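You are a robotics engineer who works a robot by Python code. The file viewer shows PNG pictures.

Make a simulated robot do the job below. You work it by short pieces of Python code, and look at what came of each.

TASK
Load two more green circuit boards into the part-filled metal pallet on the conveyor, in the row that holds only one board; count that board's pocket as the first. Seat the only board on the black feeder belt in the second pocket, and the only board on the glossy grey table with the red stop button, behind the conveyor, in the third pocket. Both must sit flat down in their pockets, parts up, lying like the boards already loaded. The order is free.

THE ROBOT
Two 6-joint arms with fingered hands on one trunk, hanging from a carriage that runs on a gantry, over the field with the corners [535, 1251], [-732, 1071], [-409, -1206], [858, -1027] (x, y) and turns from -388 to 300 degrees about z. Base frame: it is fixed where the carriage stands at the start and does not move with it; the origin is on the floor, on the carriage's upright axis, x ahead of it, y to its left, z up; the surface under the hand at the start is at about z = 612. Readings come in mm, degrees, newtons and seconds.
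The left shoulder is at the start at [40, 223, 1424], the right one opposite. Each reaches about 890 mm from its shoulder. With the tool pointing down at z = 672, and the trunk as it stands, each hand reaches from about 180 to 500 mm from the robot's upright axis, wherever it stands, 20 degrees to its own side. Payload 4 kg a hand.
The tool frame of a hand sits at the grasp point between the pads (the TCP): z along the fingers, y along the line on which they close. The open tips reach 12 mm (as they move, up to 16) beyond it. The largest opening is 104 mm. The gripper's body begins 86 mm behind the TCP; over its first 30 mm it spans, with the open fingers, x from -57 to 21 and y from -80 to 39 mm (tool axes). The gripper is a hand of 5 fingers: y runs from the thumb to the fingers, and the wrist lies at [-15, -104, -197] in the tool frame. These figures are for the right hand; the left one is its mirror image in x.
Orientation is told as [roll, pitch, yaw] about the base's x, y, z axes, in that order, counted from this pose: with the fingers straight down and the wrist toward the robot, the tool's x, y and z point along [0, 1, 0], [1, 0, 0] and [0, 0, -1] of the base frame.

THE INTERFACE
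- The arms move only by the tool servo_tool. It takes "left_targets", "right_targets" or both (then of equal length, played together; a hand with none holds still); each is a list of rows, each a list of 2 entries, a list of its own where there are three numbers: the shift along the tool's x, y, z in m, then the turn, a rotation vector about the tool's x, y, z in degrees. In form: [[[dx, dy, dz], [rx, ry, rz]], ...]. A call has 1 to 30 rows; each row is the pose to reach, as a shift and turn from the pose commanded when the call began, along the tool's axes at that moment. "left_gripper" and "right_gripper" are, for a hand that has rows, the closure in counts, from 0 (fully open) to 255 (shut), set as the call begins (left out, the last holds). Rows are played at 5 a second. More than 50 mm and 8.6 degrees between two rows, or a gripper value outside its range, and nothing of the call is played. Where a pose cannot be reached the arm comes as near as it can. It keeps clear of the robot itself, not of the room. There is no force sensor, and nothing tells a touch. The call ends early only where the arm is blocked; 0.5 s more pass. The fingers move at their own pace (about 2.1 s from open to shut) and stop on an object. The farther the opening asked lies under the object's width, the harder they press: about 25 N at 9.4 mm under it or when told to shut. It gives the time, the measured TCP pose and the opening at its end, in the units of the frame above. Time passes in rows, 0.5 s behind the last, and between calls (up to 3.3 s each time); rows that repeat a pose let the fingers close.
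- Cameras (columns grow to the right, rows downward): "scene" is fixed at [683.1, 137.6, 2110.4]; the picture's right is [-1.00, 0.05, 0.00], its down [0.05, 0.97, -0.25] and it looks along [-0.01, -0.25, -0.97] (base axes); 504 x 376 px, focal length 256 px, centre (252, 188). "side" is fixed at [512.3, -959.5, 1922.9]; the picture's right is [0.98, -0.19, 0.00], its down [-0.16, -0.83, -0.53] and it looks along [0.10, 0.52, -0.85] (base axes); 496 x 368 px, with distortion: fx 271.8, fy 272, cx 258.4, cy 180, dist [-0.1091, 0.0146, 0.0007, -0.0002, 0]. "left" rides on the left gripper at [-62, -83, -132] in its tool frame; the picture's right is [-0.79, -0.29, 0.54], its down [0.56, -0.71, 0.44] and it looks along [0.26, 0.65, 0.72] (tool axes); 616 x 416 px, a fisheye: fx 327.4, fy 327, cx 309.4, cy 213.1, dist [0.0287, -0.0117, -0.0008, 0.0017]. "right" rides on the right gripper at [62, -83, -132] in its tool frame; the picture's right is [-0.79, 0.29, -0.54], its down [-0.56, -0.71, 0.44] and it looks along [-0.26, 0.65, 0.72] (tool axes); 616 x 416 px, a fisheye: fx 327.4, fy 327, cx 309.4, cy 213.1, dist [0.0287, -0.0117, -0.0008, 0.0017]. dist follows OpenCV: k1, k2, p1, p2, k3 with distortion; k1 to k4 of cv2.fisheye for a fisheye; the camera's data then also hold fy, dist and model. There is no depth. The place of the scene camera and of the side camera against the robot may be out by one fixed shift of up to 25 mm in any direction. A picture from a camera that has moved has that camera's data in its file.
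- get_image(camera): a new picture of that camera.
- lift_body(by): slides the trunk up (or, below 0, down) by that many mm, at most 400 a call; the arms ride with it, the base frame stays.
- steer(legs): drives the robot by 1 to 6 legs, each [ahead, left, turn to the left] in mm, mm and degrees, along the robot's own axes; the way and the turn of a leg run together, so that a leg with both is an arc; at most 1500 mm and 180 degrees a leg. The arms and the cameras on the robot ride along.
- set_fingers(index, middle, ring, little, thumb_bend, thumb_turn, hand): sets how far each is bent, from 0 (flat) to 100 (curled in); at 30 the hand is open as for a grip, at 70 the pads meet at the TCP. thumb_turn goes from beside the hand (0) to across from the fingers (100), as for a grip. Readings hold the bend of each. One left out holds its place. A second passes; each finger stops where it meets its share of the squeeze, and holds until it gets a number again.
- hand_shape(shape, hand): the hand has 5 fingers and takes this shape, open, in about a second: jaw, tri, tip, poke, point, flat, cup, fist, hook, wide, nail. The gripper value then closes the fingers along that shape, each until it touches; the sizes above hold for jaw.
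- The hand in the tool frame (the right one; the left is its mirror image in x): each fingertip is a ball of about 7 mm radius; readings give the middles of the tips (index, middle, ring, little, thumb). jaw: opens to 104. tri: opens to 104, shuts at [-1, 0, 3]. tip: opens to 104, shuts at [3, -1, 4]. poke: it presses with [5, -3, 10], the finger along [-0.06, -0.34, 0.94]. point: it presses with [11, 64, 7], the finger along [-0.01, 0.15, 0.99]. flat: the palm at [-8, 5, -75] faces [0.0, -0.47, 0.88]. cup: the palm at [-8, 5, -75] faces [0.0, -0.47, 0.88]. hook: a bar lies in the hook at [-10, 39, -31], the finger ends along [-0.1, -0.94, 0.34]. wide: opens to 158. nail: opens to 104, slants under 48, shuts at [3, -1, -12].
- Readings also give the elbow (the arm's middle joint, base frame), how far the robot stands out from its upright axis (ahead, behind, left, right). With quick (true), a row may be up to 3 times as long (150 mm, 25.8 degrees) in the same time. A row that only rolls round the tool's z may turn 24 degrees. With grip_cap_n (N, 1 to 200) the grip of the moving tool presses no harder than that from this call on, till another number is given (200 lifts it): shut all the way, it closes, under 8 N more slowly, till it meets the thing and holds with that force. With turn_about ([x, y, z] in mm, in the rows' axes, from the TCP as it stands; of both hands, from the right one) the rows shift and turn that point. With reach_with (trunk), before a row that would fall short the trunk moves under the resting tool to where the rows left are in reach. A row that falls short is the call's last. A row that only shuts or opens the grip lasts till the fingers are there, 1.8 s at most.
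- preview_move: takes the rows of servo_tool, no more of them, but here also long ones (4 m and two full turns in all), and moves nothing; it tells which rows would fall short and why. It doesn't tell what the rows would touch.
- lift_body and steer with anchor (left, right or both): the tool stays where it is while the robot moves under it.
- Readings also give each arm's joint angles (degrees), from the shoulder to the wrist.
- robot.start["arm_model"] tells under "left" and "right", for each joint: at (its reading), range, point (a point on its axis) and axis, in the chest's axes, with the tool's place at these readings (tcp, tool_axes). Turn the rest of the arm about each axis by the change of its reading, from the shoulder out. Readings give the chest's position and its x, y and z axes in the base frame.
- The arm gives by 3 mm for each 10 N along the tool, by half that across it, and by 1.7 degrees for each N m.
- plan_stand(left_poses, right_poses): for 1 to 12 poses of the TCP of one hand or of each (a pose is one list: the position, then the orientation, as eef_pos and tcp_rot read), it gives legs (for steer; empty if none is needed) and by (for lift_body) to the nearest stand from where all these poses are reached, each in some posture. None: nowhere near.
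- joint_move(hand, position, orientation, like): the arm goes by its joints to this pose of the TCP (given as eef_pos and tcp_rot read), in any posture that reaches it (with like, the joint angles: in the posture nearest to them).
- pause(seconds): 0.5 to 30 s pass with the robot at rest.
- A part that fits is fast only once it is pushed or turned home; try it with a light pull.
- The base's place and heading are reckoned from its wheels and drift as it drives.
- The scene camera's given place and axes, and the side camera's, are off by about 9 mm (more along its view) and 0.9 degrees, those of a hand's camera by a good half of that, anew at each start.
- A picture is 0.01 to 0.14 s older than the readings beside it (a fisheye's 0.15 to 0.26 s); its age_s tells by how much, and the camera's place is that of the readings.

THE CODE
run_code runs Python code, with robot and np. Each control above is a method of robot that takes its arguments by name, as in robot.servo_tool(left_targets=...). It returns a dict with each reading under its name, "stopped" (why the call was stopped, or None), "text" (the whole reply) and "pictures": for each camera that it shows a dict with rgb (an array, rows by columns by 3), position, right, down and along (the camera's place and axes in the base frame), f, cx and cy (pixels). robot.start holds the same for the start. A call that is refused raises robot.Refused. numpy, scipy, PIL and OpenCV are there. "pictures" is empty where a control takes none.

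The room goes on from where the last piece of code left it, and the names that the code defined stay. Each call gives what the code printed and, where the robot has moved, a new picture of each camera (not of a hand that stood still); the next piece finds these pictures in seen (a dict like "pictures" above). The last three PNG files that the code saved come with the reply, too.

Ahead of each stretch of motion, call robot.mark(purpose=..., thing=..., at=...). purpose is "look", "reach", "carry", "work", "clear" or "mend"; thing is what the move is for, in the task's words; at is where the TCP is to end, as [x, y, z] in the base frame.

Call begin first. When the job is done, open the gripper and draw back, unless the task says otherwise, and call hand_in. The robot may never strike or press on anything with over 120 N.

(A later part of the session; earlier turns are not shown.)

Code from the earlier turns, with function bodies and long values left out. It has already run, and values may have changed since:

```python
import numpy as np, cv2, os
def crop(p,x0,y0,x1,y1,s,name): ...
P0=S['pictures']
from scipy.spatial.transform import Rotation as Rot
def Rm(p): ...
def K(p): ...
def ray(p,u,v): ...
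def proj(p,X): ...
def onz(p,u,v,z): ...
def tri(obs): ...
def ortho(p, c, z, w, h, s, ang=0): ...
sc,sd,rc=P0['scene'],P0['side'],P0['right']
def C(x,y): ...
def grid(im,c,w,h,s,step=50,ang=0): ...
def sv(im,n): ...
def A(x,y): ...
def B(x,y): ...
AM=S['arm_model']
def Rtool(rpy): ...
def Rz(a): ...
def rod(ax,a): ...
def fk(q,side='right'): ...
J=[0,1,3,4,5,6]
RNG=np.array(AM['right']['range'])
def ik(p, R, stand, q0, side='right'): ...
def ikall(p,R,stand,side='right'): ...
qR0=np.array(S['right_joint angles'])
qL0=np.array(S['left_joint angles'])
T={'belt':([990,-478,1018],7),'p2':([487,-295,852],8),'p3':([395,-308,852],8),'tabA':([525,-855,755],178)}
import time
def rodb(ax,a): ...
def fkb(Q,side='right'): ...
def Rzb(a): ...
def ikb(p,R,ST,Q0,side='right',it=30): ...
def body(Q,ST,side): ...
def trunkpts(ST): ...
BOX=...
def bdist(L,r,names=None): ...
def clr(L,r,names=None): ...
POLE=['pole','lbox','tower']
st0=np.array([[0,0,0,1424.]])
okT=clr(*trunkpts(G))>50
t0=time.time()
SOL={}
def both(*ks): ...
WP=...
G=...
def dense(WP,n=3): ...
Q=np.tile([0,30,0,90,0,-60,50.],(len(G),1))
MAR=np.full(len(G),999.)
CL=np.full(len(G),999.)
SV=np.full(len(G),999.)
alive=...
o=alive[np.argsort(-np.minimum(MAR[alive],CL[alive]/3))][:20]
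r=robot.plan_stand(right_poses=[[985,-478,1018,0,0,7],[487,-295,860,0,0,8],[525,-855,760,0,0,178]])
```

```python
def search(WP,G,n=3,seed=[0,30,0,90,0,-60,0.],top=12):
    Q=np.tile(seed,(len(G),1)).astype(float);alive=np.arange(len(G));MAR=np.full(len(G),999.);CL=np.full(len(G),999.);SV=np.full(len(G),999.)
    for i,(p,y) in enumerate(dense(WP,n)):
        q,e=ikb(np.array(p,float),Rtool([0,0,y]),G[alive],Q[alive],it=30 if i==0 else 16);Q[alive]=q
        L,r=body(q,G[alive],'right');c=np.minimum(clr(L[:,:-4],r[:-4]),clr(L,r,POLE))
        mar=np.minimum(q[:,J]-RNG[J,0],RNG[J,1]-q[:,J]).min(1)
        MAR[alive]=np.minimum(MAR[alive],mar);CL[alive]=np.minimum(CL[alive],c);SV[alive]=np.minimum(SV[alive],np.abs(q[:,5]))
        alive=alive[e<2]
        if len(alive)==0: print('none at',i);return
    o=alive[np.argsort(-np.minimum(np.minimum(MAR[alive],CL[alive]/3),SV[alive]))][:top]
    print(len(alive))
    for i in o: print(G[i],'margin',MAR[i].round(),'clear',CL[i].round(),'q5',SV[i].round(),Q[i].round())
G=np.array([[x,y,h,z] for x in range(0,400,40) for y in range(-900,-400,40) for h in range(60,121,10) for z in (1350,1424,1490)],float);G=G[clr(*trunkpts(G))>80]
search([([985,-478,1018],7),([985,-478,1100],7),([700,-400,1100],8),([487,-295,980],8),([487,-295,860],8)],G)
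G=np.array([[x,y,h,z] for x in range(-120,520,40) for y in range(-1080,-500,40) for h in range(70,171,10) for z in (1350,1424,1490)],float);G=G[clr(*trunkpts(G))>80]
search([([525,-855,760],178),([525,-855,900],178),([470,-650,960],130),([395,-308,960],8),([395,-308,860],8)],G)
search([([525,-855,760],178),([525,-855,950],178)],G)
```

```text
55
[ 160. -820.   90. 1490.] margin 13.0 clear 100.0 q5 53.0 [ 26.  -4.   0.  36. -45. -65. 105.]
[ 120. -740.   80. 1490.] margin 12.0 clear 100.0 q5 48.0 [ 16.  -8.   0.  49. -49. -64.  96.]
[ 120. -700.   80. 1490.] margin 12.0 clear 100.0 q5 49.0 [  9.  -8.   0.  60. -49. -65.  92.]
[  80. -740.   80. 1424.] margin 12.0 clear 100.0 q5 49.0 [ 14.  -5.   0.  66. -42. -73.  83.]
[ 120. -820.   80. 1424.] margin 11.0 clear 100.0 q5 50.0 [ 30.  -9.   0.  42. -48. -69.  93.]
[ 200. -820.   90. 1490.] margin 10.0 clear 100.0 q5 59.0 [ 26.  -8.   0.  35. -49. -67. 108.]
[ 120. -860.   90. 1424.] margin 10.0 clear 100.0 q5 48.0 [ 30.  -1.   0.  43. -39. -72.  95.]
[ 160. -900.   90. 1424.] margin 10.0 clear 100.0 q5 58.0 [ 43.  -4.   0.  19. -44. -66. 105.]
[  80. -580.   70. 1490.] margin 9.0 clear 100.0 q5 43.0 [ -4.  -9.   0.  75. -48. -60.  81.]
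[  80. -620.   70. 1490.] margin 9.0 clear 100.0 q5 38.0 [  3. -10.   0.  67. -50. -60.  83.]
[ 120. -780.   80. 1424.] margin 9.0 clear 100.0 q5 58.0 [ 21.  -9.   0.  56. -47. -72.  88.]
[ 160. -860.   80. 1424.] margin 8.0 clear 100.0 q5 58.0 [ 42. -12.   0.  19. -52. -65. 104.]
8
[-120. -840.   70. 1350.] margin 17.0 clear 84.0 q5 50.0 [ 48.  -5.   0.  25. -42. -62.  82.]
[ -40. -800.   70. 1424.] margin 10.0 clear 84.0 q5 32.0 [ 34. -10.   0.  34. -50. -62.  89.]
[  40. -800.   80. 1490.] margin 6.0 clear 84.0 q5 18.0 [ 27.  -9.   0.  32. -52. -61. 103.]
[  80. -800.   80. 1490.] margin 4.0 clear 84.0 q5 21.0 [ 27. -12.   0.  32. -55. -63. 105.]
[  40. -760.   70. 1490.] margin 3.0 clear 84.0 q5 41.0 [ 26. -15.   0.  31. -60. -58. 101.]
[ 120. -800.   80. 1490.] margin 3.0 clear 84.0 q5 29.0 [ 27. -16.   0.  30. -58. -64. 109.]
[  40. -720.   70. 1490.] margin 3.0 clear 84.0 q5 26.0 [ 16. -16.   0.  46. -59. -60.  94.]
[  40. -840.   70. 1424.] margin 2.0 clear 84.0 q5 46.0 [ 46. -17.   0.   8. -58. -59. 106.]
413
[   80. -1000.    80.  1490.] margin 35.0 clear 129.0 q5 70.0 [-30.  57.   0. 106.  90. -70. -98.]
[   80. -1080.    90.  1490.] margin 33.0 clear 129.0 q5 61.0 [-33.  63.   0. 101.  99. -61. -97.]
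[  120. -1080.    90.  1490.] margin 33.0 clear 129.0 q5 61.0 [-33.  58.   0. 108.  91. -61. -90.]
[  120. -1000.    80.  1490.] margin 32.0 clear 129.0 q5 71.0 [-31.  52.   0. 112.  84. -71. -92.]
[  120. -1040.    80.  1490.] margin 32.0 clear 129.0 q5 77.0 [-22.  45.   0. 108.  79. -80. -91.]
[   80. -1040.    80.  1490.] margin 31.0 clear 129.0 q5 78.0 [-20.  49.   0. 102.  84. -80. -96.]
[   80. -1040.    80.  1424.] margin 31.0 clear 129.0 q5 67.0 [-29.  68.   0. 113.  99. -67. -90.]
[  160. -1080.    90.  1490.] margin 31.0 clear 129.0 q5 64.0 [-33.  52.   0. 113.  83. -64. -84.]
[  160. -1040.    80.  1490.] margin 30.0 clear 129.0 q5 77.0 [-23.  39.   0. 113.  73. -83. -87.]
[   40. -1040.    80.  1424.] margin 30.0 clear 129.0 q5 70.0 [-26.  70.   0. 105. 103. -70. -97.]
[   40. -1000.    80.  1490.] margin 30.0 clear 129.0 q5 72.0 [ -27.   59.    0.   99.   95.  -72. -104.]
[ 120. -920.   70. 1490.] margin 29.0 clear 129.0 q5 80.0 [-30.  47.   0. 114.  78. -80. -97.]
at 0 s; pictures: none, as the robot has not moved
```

```python
G=np.array([[x,y,h,z] for x in range(40,220,20) for y in range(-860,-600,20) for h in range(70,96,5) for z in (1424,1460)],float)
search([([985,-478,1018],7),([985,-478,1080],7),([700,-400,1080],8),([487,-295,950],8),([487,-295,860],8)],G,top=8)
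G=np.array([[x,y,h,z] for x in range(-240,100,30) for y in range(-900,-550,30) for h in range(50,91,8) for z in (1390,1424,1460)],float);G=G[clr(*trunkpts(G))>80]
search([([525,-855,760],178),([525,-855,900],178),([470,-650,950],120),([395,-308,950],8),([395,-308,860],8)],G)
def arcstands(s0,s1,n=20):
    th=s1[2]-s0[2];d=np.array(s1[:2])-s0[:2];dl=Rz(-s0[2])[:2,:2]@d
    if abs(th)<1e-6: v=dl
    else:
        t=np.radians(th);V=np.array([[np.sin(t),-(1-np.cos(t))],[1-np.cos(t),np.sin(t)]])/t;v=np.linalg.solve(V,dl)
    out=[]
    for s in np.linspace(1e-6,1,n):
        t=np.radians(th)*s+1e-9;V=np.array([[np.sin(t),-(1-np.cos(t))],[1-np.cos(t),np.sin(t)]])/t
        out.append(np.r_[np.array(s0[:2])+Rz(s0[2])[:2,:2]@V@(v*s),s0[2]+th*s,s0[3]])
    return np.array(out),v
ST,v=arcstands([0,0,0,1424],[120,-750,82,1424]);print(v)
n=len(ST)
print(clr(*trunkpts(ST)));print(clr(*body(np.tile(qR0,(n,1)),ST,'right')));print(clr(*body(np.tile(qL0,(n,1)),ST,'left')))
print(np.array([s[:2]+Rz(s[2])[:2,:2]@[265,-364] for s in ST]).T)
print('white bar',tri([(sc,1018/3,435/3),(sd,478/3,672/3)]))
```

```text
286
[ 100. -760.   85. 1460.] margin 18.0 clear 100.0 q5 48.0 [ 15.  -3.   0.  58. -42. -70.  91.]
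[  80. -700.   80. 1460.] margin 17.0 clear 100.0 q5 45.0 [  8.  -4.   0.  67. -43. -69.  86.]
[ 120. -800.   90. 1460.] margin 17.0 clear 100.0 q5 51.0 [ 19.  -1.   0.  53. -40. -71.  95.]
[ 120. -820.   90. 1460.] margin 16.0 clear 100.0 q5 49.0 [ 23.  -1.   0.  47. -40. -69.  97.]
[ 120. -800.   85. 1460.] margin 16.0 clear 100.0 q5 50.0 [ 23.  -5.   0.  46. -44. -68.  95.]
[ 140. -860.   90. 1460.] margin 16.0 clear 100.0 q5 49.0 [ 33.  -2.   0.  29. -43. -65. 103.]
[ 100. -780.   85. 1460.] margin 16.0 clear 100.0 q5 42.0 [ 19.  -3.   0.  53. -42. -69.  92.]
[ 120. -780.   85. 1460.] margin 16.0 clear 100.0 q5 52.0 [ 19.  -5.   0.  53. -44. -70.  93.]
26
[ -30. -810.   74. 1460.] margin 14.0 clear 84.0 q5 26.0 [ 37.  -7.   0.  22. -51. -56.  99.]
[ -90. -780.   66. 1390.] margin 12.0 clear 84.0 q5 30.0 [ 34. -10.   0.  41. -46. -64.  79.]
[ -90. -810.   66. 1390.] margin 11.0 clear 84.0 q5 49.0 [ 43. -10.   0.  24. -48. -59.  86.]
[   0. -810.   74. 1460.] margin 10.0 clear 84.0 q5 27.0 [ 35. -10.   0.  25. -53. -59.  99.]
[ -60. -840.   74. 1424.] margin 10.0 clear 84.0 q5 24.0 [ 46.  -6.   0.  12. -49. -55.  98.]
[ -60. -780.   66. 1424.] margin 9.0 clear 84.0 q5 40.0 [ 34. -12.   0.  33. -51. -60.  87.]
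[ -60. -810.   66. 1390.] margin 8.0 clear 84.0 q5 44.0 [ 40. -13.   0.  29. -50. -62.  86.]
[  30. -810.   74. 1460.] margin 7.0 clear 84.0 q5 25.0 [ 33. -13.   0.  27. -55. -61. 100.]
[ -30. -780.   66. 1460.] margin 7.0 clear 84.0 q5 47.0 [ 37. -13.   0.  19. -57. -54.  99.]
[ -30. -810.   66. 1424.] margin 6.0 clear 84.0 q5 51.0 [ 43. -14.   0.  16. -55. -57.  97.]
[ -30. -780.   66. 1424.] margin 6.0 clear 84.0 q5 37.0 [ 32. -14.   0.  36. -53. -62.  87.]
[  60. -810.   74. 1460.] margin 4.0 clear 84.0 q5 25.0 [ 32. -15.   0.  27. -57. -63. 102.]
[-437.9 -703.3]
[ 28.7  42.9  55.3  71.4  84.8  98.3 116.4 136.6 157.6 176.1 196.7 219.6
 243.8 269.  294.8 320.9 344.  344.  344.  344. ]
[ 39.   55.6  73.2  94.2 117.4 139.7 131.3 124.  118.  113.1 109.3 106.4
 104.4 103.  102.1 101.6 101.3 101.2 101.2  97.5]
[286.7 266.6 249.8 236.9 228.6 225.3 227.2 234.1 239.6 249.8 261.3 257.1
 257.7 248.5 241.1 237.6 238.2 246.6 264.4 280.7]
[[ 265.   270.   276.3  283.8  292.4  302.2  313.1  324.9  337.8  351.4
   365.9  381.1  396.9  413.3  430.1  447.2  464.6  482.2  499.8  517.3]
 [-364.  -380.9 -397.3 -413.2 -428.6 -443.2 -457.  -470.  -482.1 -493.2
  -503.2 -512.  -519.8 -526.3 -531.5 -535.5 -538.1 -539.5 -539.5 -538.2]]
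white bar (array([ 173.7, -422.5,  815.8]), [array([ 0.6, -0.1]), array([0.7, 0. ])])
at 0 s; pictures: none, as the robot has not moved
```

```python
SA=[110,-760,84,1424]
ST,v=arcstands([0,0,0,1424],SA);print(v)
robot.mark(purpose='reach',thing='board on the black feeder belt',at=[500,-535,980])
r=robot.steer(legs=[[v[0]*.3,v[1]*.3,84*.3]])
print(r['text']);print(arcstands([0,0,0,1424],SA,11)[0][3])
```

```text
[-467.6 -699.4]
clock: 2.0
left_eef_pos: [272.1, 406.1, 1162.4]
left_tcp_rot: [-0.1, 0.0, 24.4]
left_width: 103.7
left_shape: jaw
left_bend: [30.0, 30.0, 30.0, 30.0, 30.0, 98.0]
left_fingertips: [[-10.4, 58.1, 2.9], [9.9, 59.1, 4.3], [31.3, 58.2, 0.4], [55.4, 55.4, -17.7], [-0.8, -58.9, 1.5]]
left_joint angles: [32.3, 27.7, 0.0, 97.8, 27.6, -92.2, 3.6]
left_elbow: [-41.2, 221.1, 1179.9]
right_eef_pos: [299.8, -446.0, 980.9]
right_tcp_rot: [0.0, -0.1, 24.5]
right_width: 103.6
right_shape: jaw
right_bend: [30.0, 30.0, 30.0, 30.0, 30.0, 98.0]
right_fingertips: [[11.0, 58.1, 2.6], [-10.0, 59.3, 3.7], [-30.9, 59.4, 0.0], [-54.9, 54.7, -17.3], [-0.1, -59.4, 1.6]]
right_joint angles: [-55.2, 52.3, 0.0, 134.3, -2.5, -43.0, 54.1]
right_elbow: [7.7, -725.5, 1276.4]
trunk travel left (down, up): [-597.0, 203.0]
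robot x, y, heading: [-94.7, -226.7, 24.2]
stands out: [668.0, 193.0, 487.0, 577.0]
chest position: [-90.9, -225.8, 1423.7]
chest axes: [[0.9105, 0.4134, -0.0001], [-0.4134, 0.9105, -0.0001], [0.0001, 0.0002, 1.0]]
[ -90.4 -233.5   25.2 1424. ]
at 2 s; pictures: scene, right, left, side
```

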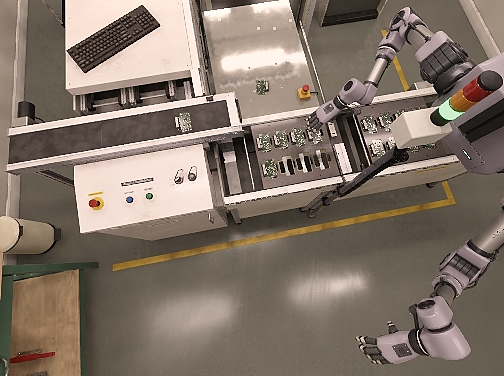

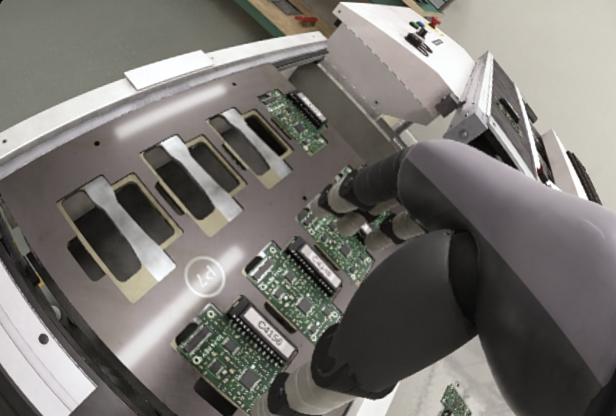

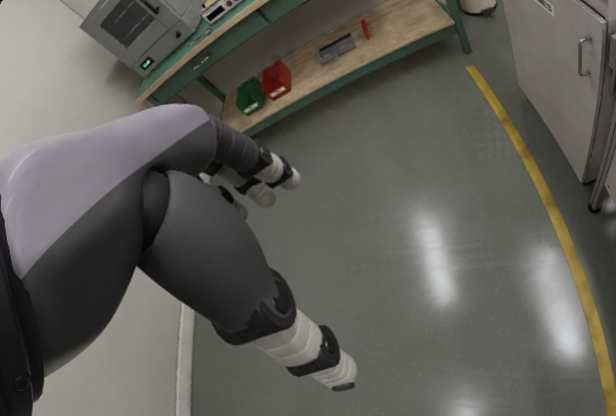

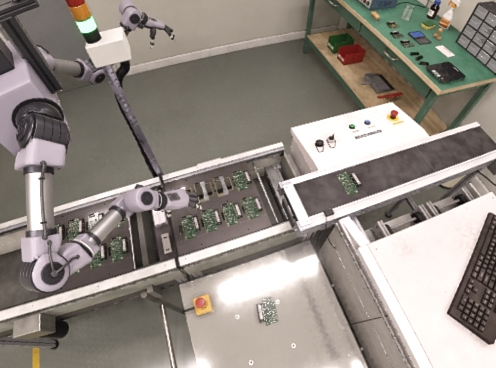

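```python
PICS={'0':P0['right'],'1':seen['right']}
def stand(r):
    c=r['chest position'];ax=np.array(r['chest axes']);return np.array([c[0],c[1],np.degrees(np.arctan2(ax[0][1],ax[0][0])),c[2]])
s=stand(r);ST,v=arcstands(s,SA);print(s,v)
r=robot.steer(legs=[[v[0],v[1],SA[2]-s[2]]])
print(r['text'])
```

```text
[ -90.9 -225.8   24.4 1423.7] [-330.5 -497.5]
clock: 5.7
left_eef_pos: [-252.2, -132.3, 1162.3]
left_tcp_rot: [0.0, 0.1, 84.9]
left_width: 103.7
left_shape: jaw
left_bend: [30.0, 30.0, 30.0, 30.0, 30.0, 98.0]
left_fingertips: [[-10.4, 58.1, 2.9], [9.9, 59.1, 4.3], [31.3, 58.2, 0.4], [55.4, 55.4, -17.7], [-0.8, -58.9, 1.5]]
left_joint angles: [32.3, 27.7, 0.0, 97.8, 27.6, -92.2, 3.6]
left_elbow: [-240.0, -499.1, 1179.1]
right_eef_pos: [504.8, -527.6, 980.6]
right_tcp_rot: [0.0, 0.0, 85.0]
right_width: 103.6
right_shape: jaw
right_bend: [30.0, 30.0, 30.0, 30.0, 30.0, 98.0]
right_fingertips: [[11.0, 58.1, 2.6], [-10.0, 59.3, 3.7], [-30.9, 59.4, 0.0], [-54.9, 54.7, -17.3], [-0.1, -59.4, 1.6]]
right_joint angles: [-55.2, 52.3, 0.0, 134.3, -2.5, -42.9, 54.1]
right_elbow: [602.1, -917.9, 1280.4]
trunk travel left (down, up): [-597.0, 203.0]
robot x, y, heading: [118.2, -760.6, 85.2]
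stands out: [668.0, 193.0, 487.0, 577.0]
chest position: [119.6, -759.5, 1424.5]
chest axes: [[0.0874, 0.9962, -0.0001], [-0.9962, 0.0874, -0.0001], [-0.0001, 0.0001, 1.0]]
cut short: leg 1
at 6 s; pictures: scene, right, left, side
```

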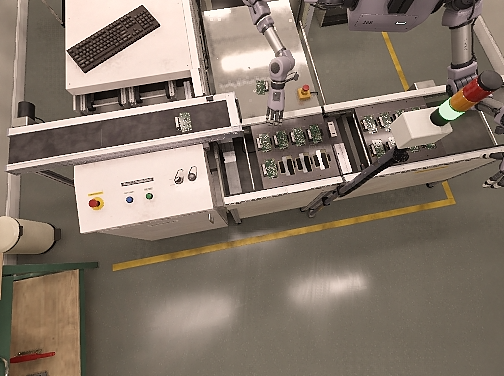

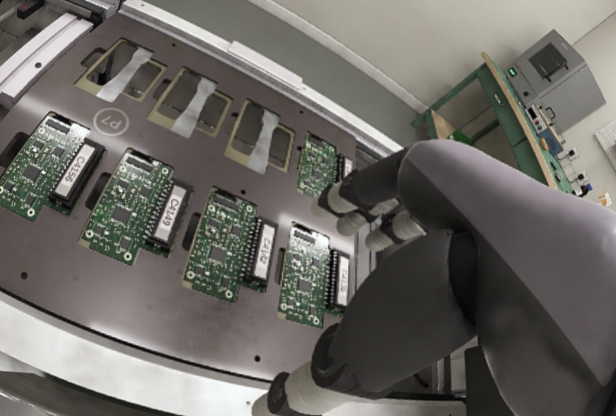

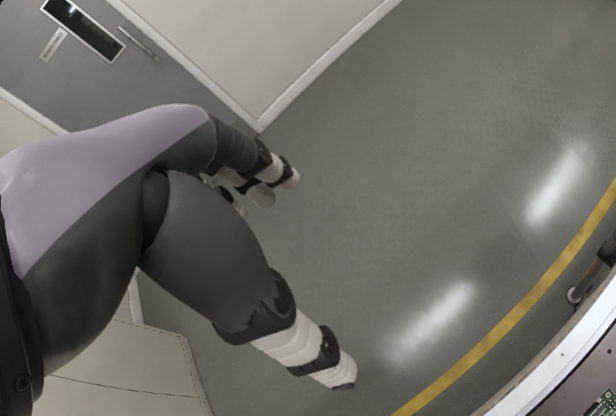

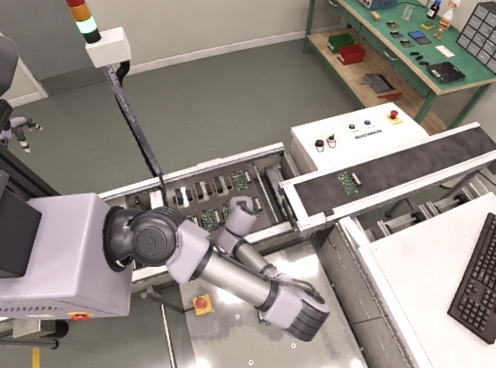

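```python
PICS['2']=seen['right'];last=r
crop(PICS['2'],0,90,200,280,7,'a.png')
crop(PICS['2'],170,170,370,340,7,'b.png')
crop(PICS['1'],160,220,360,416,7,'c.png')
```

```text
at 6 s; pictures: a.png, b.png, c.png
```

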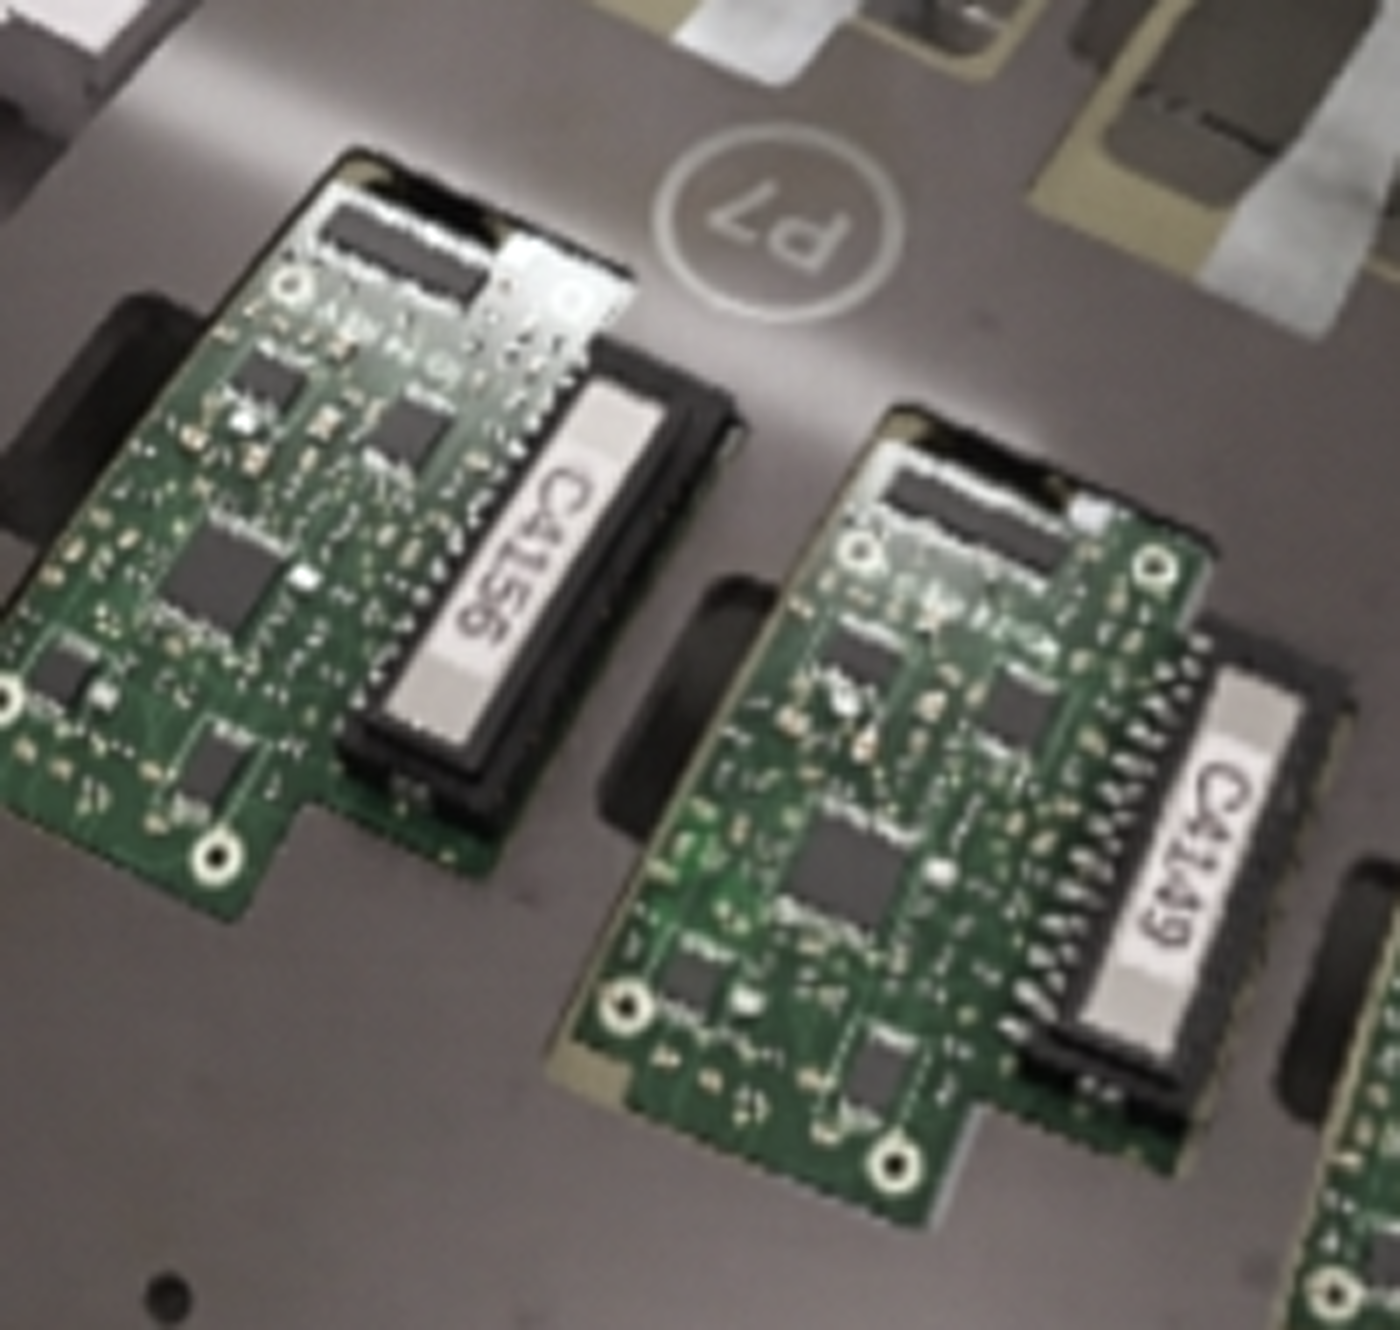

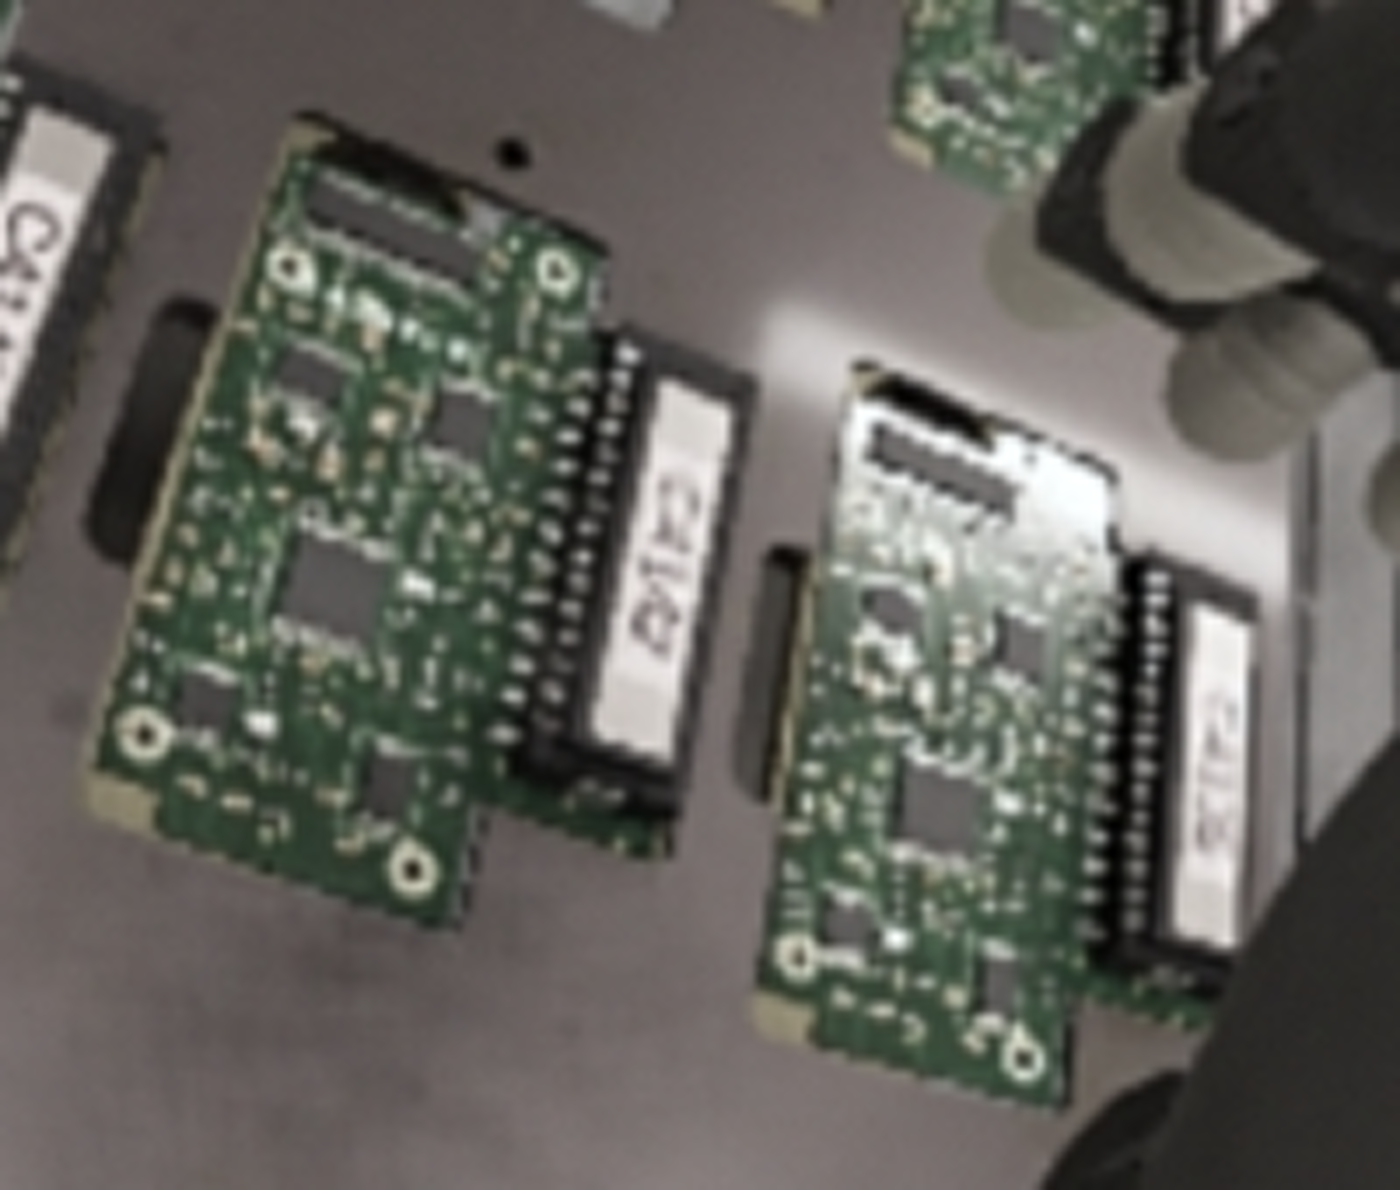

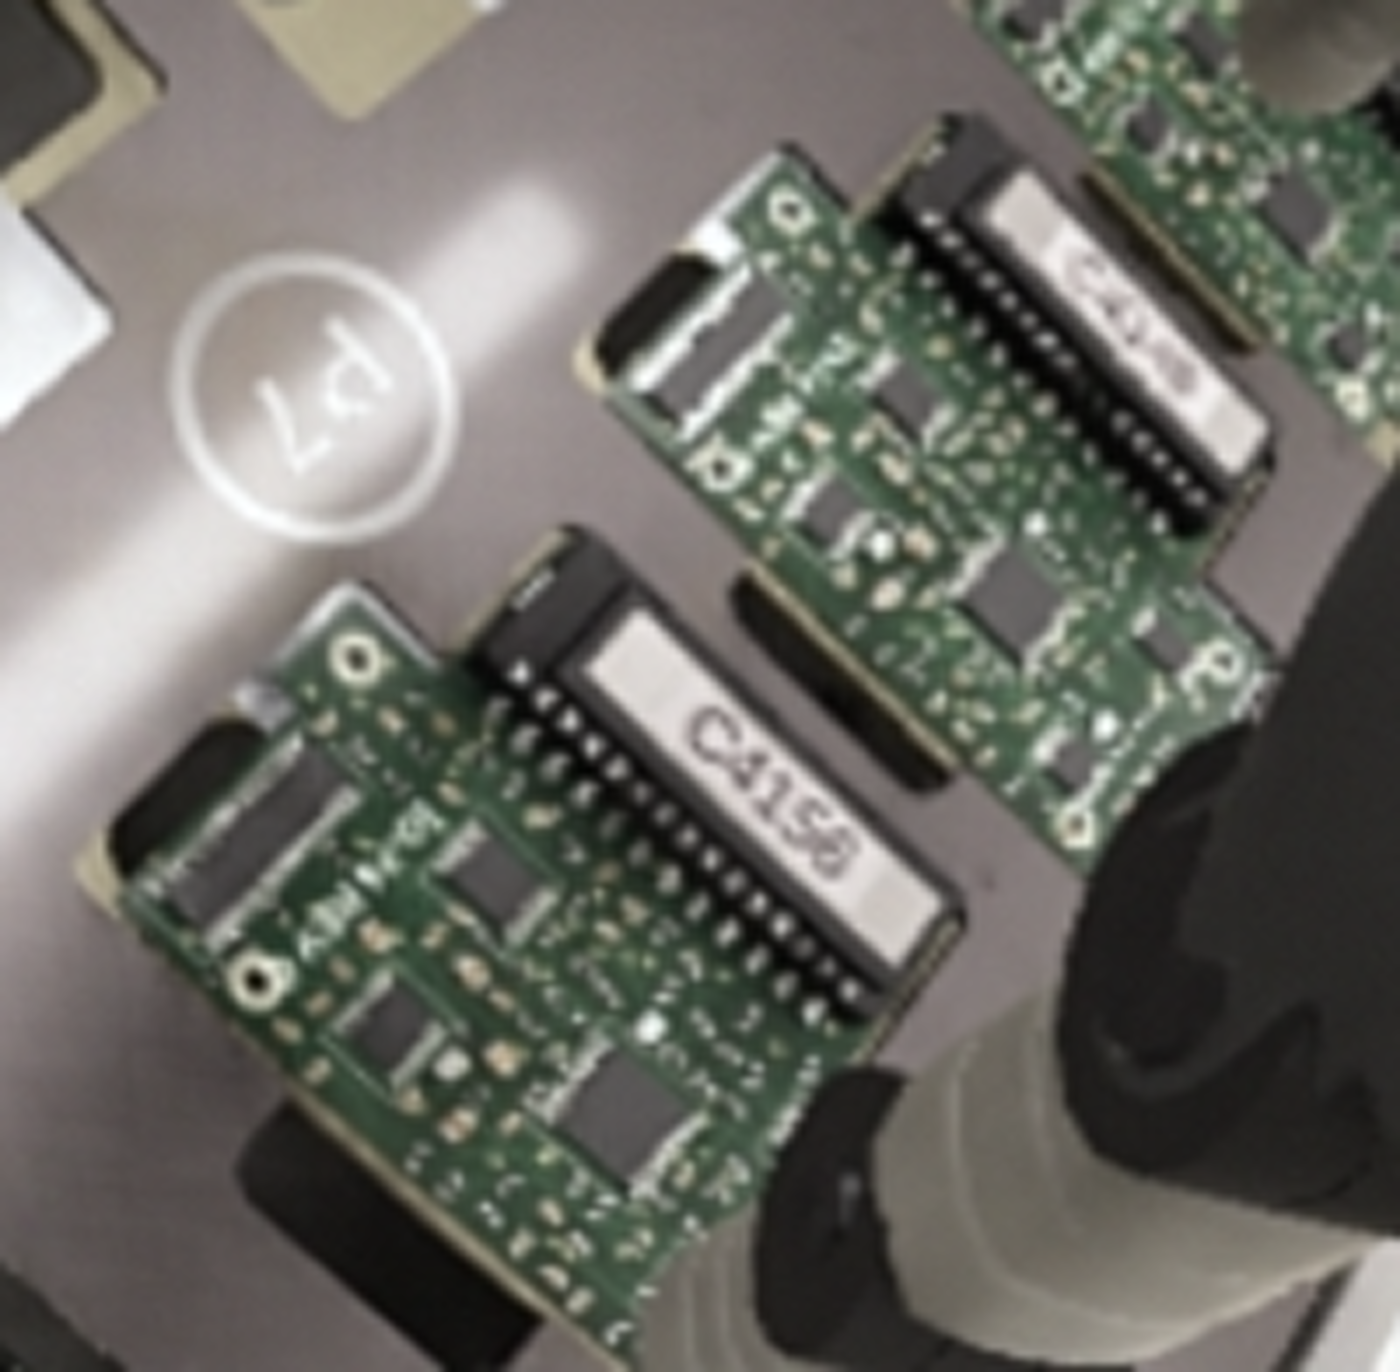

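```python
crop(PICS['2'],60,25,200,135,10,'a.png')
crop(PICS['2'],140,60,350,210,7,'b.png')
crop(PICS['1'],45,80,335,310,5,'c.png')
```

```text
at 6 s; pictures: a.png, b.png, c.png
```

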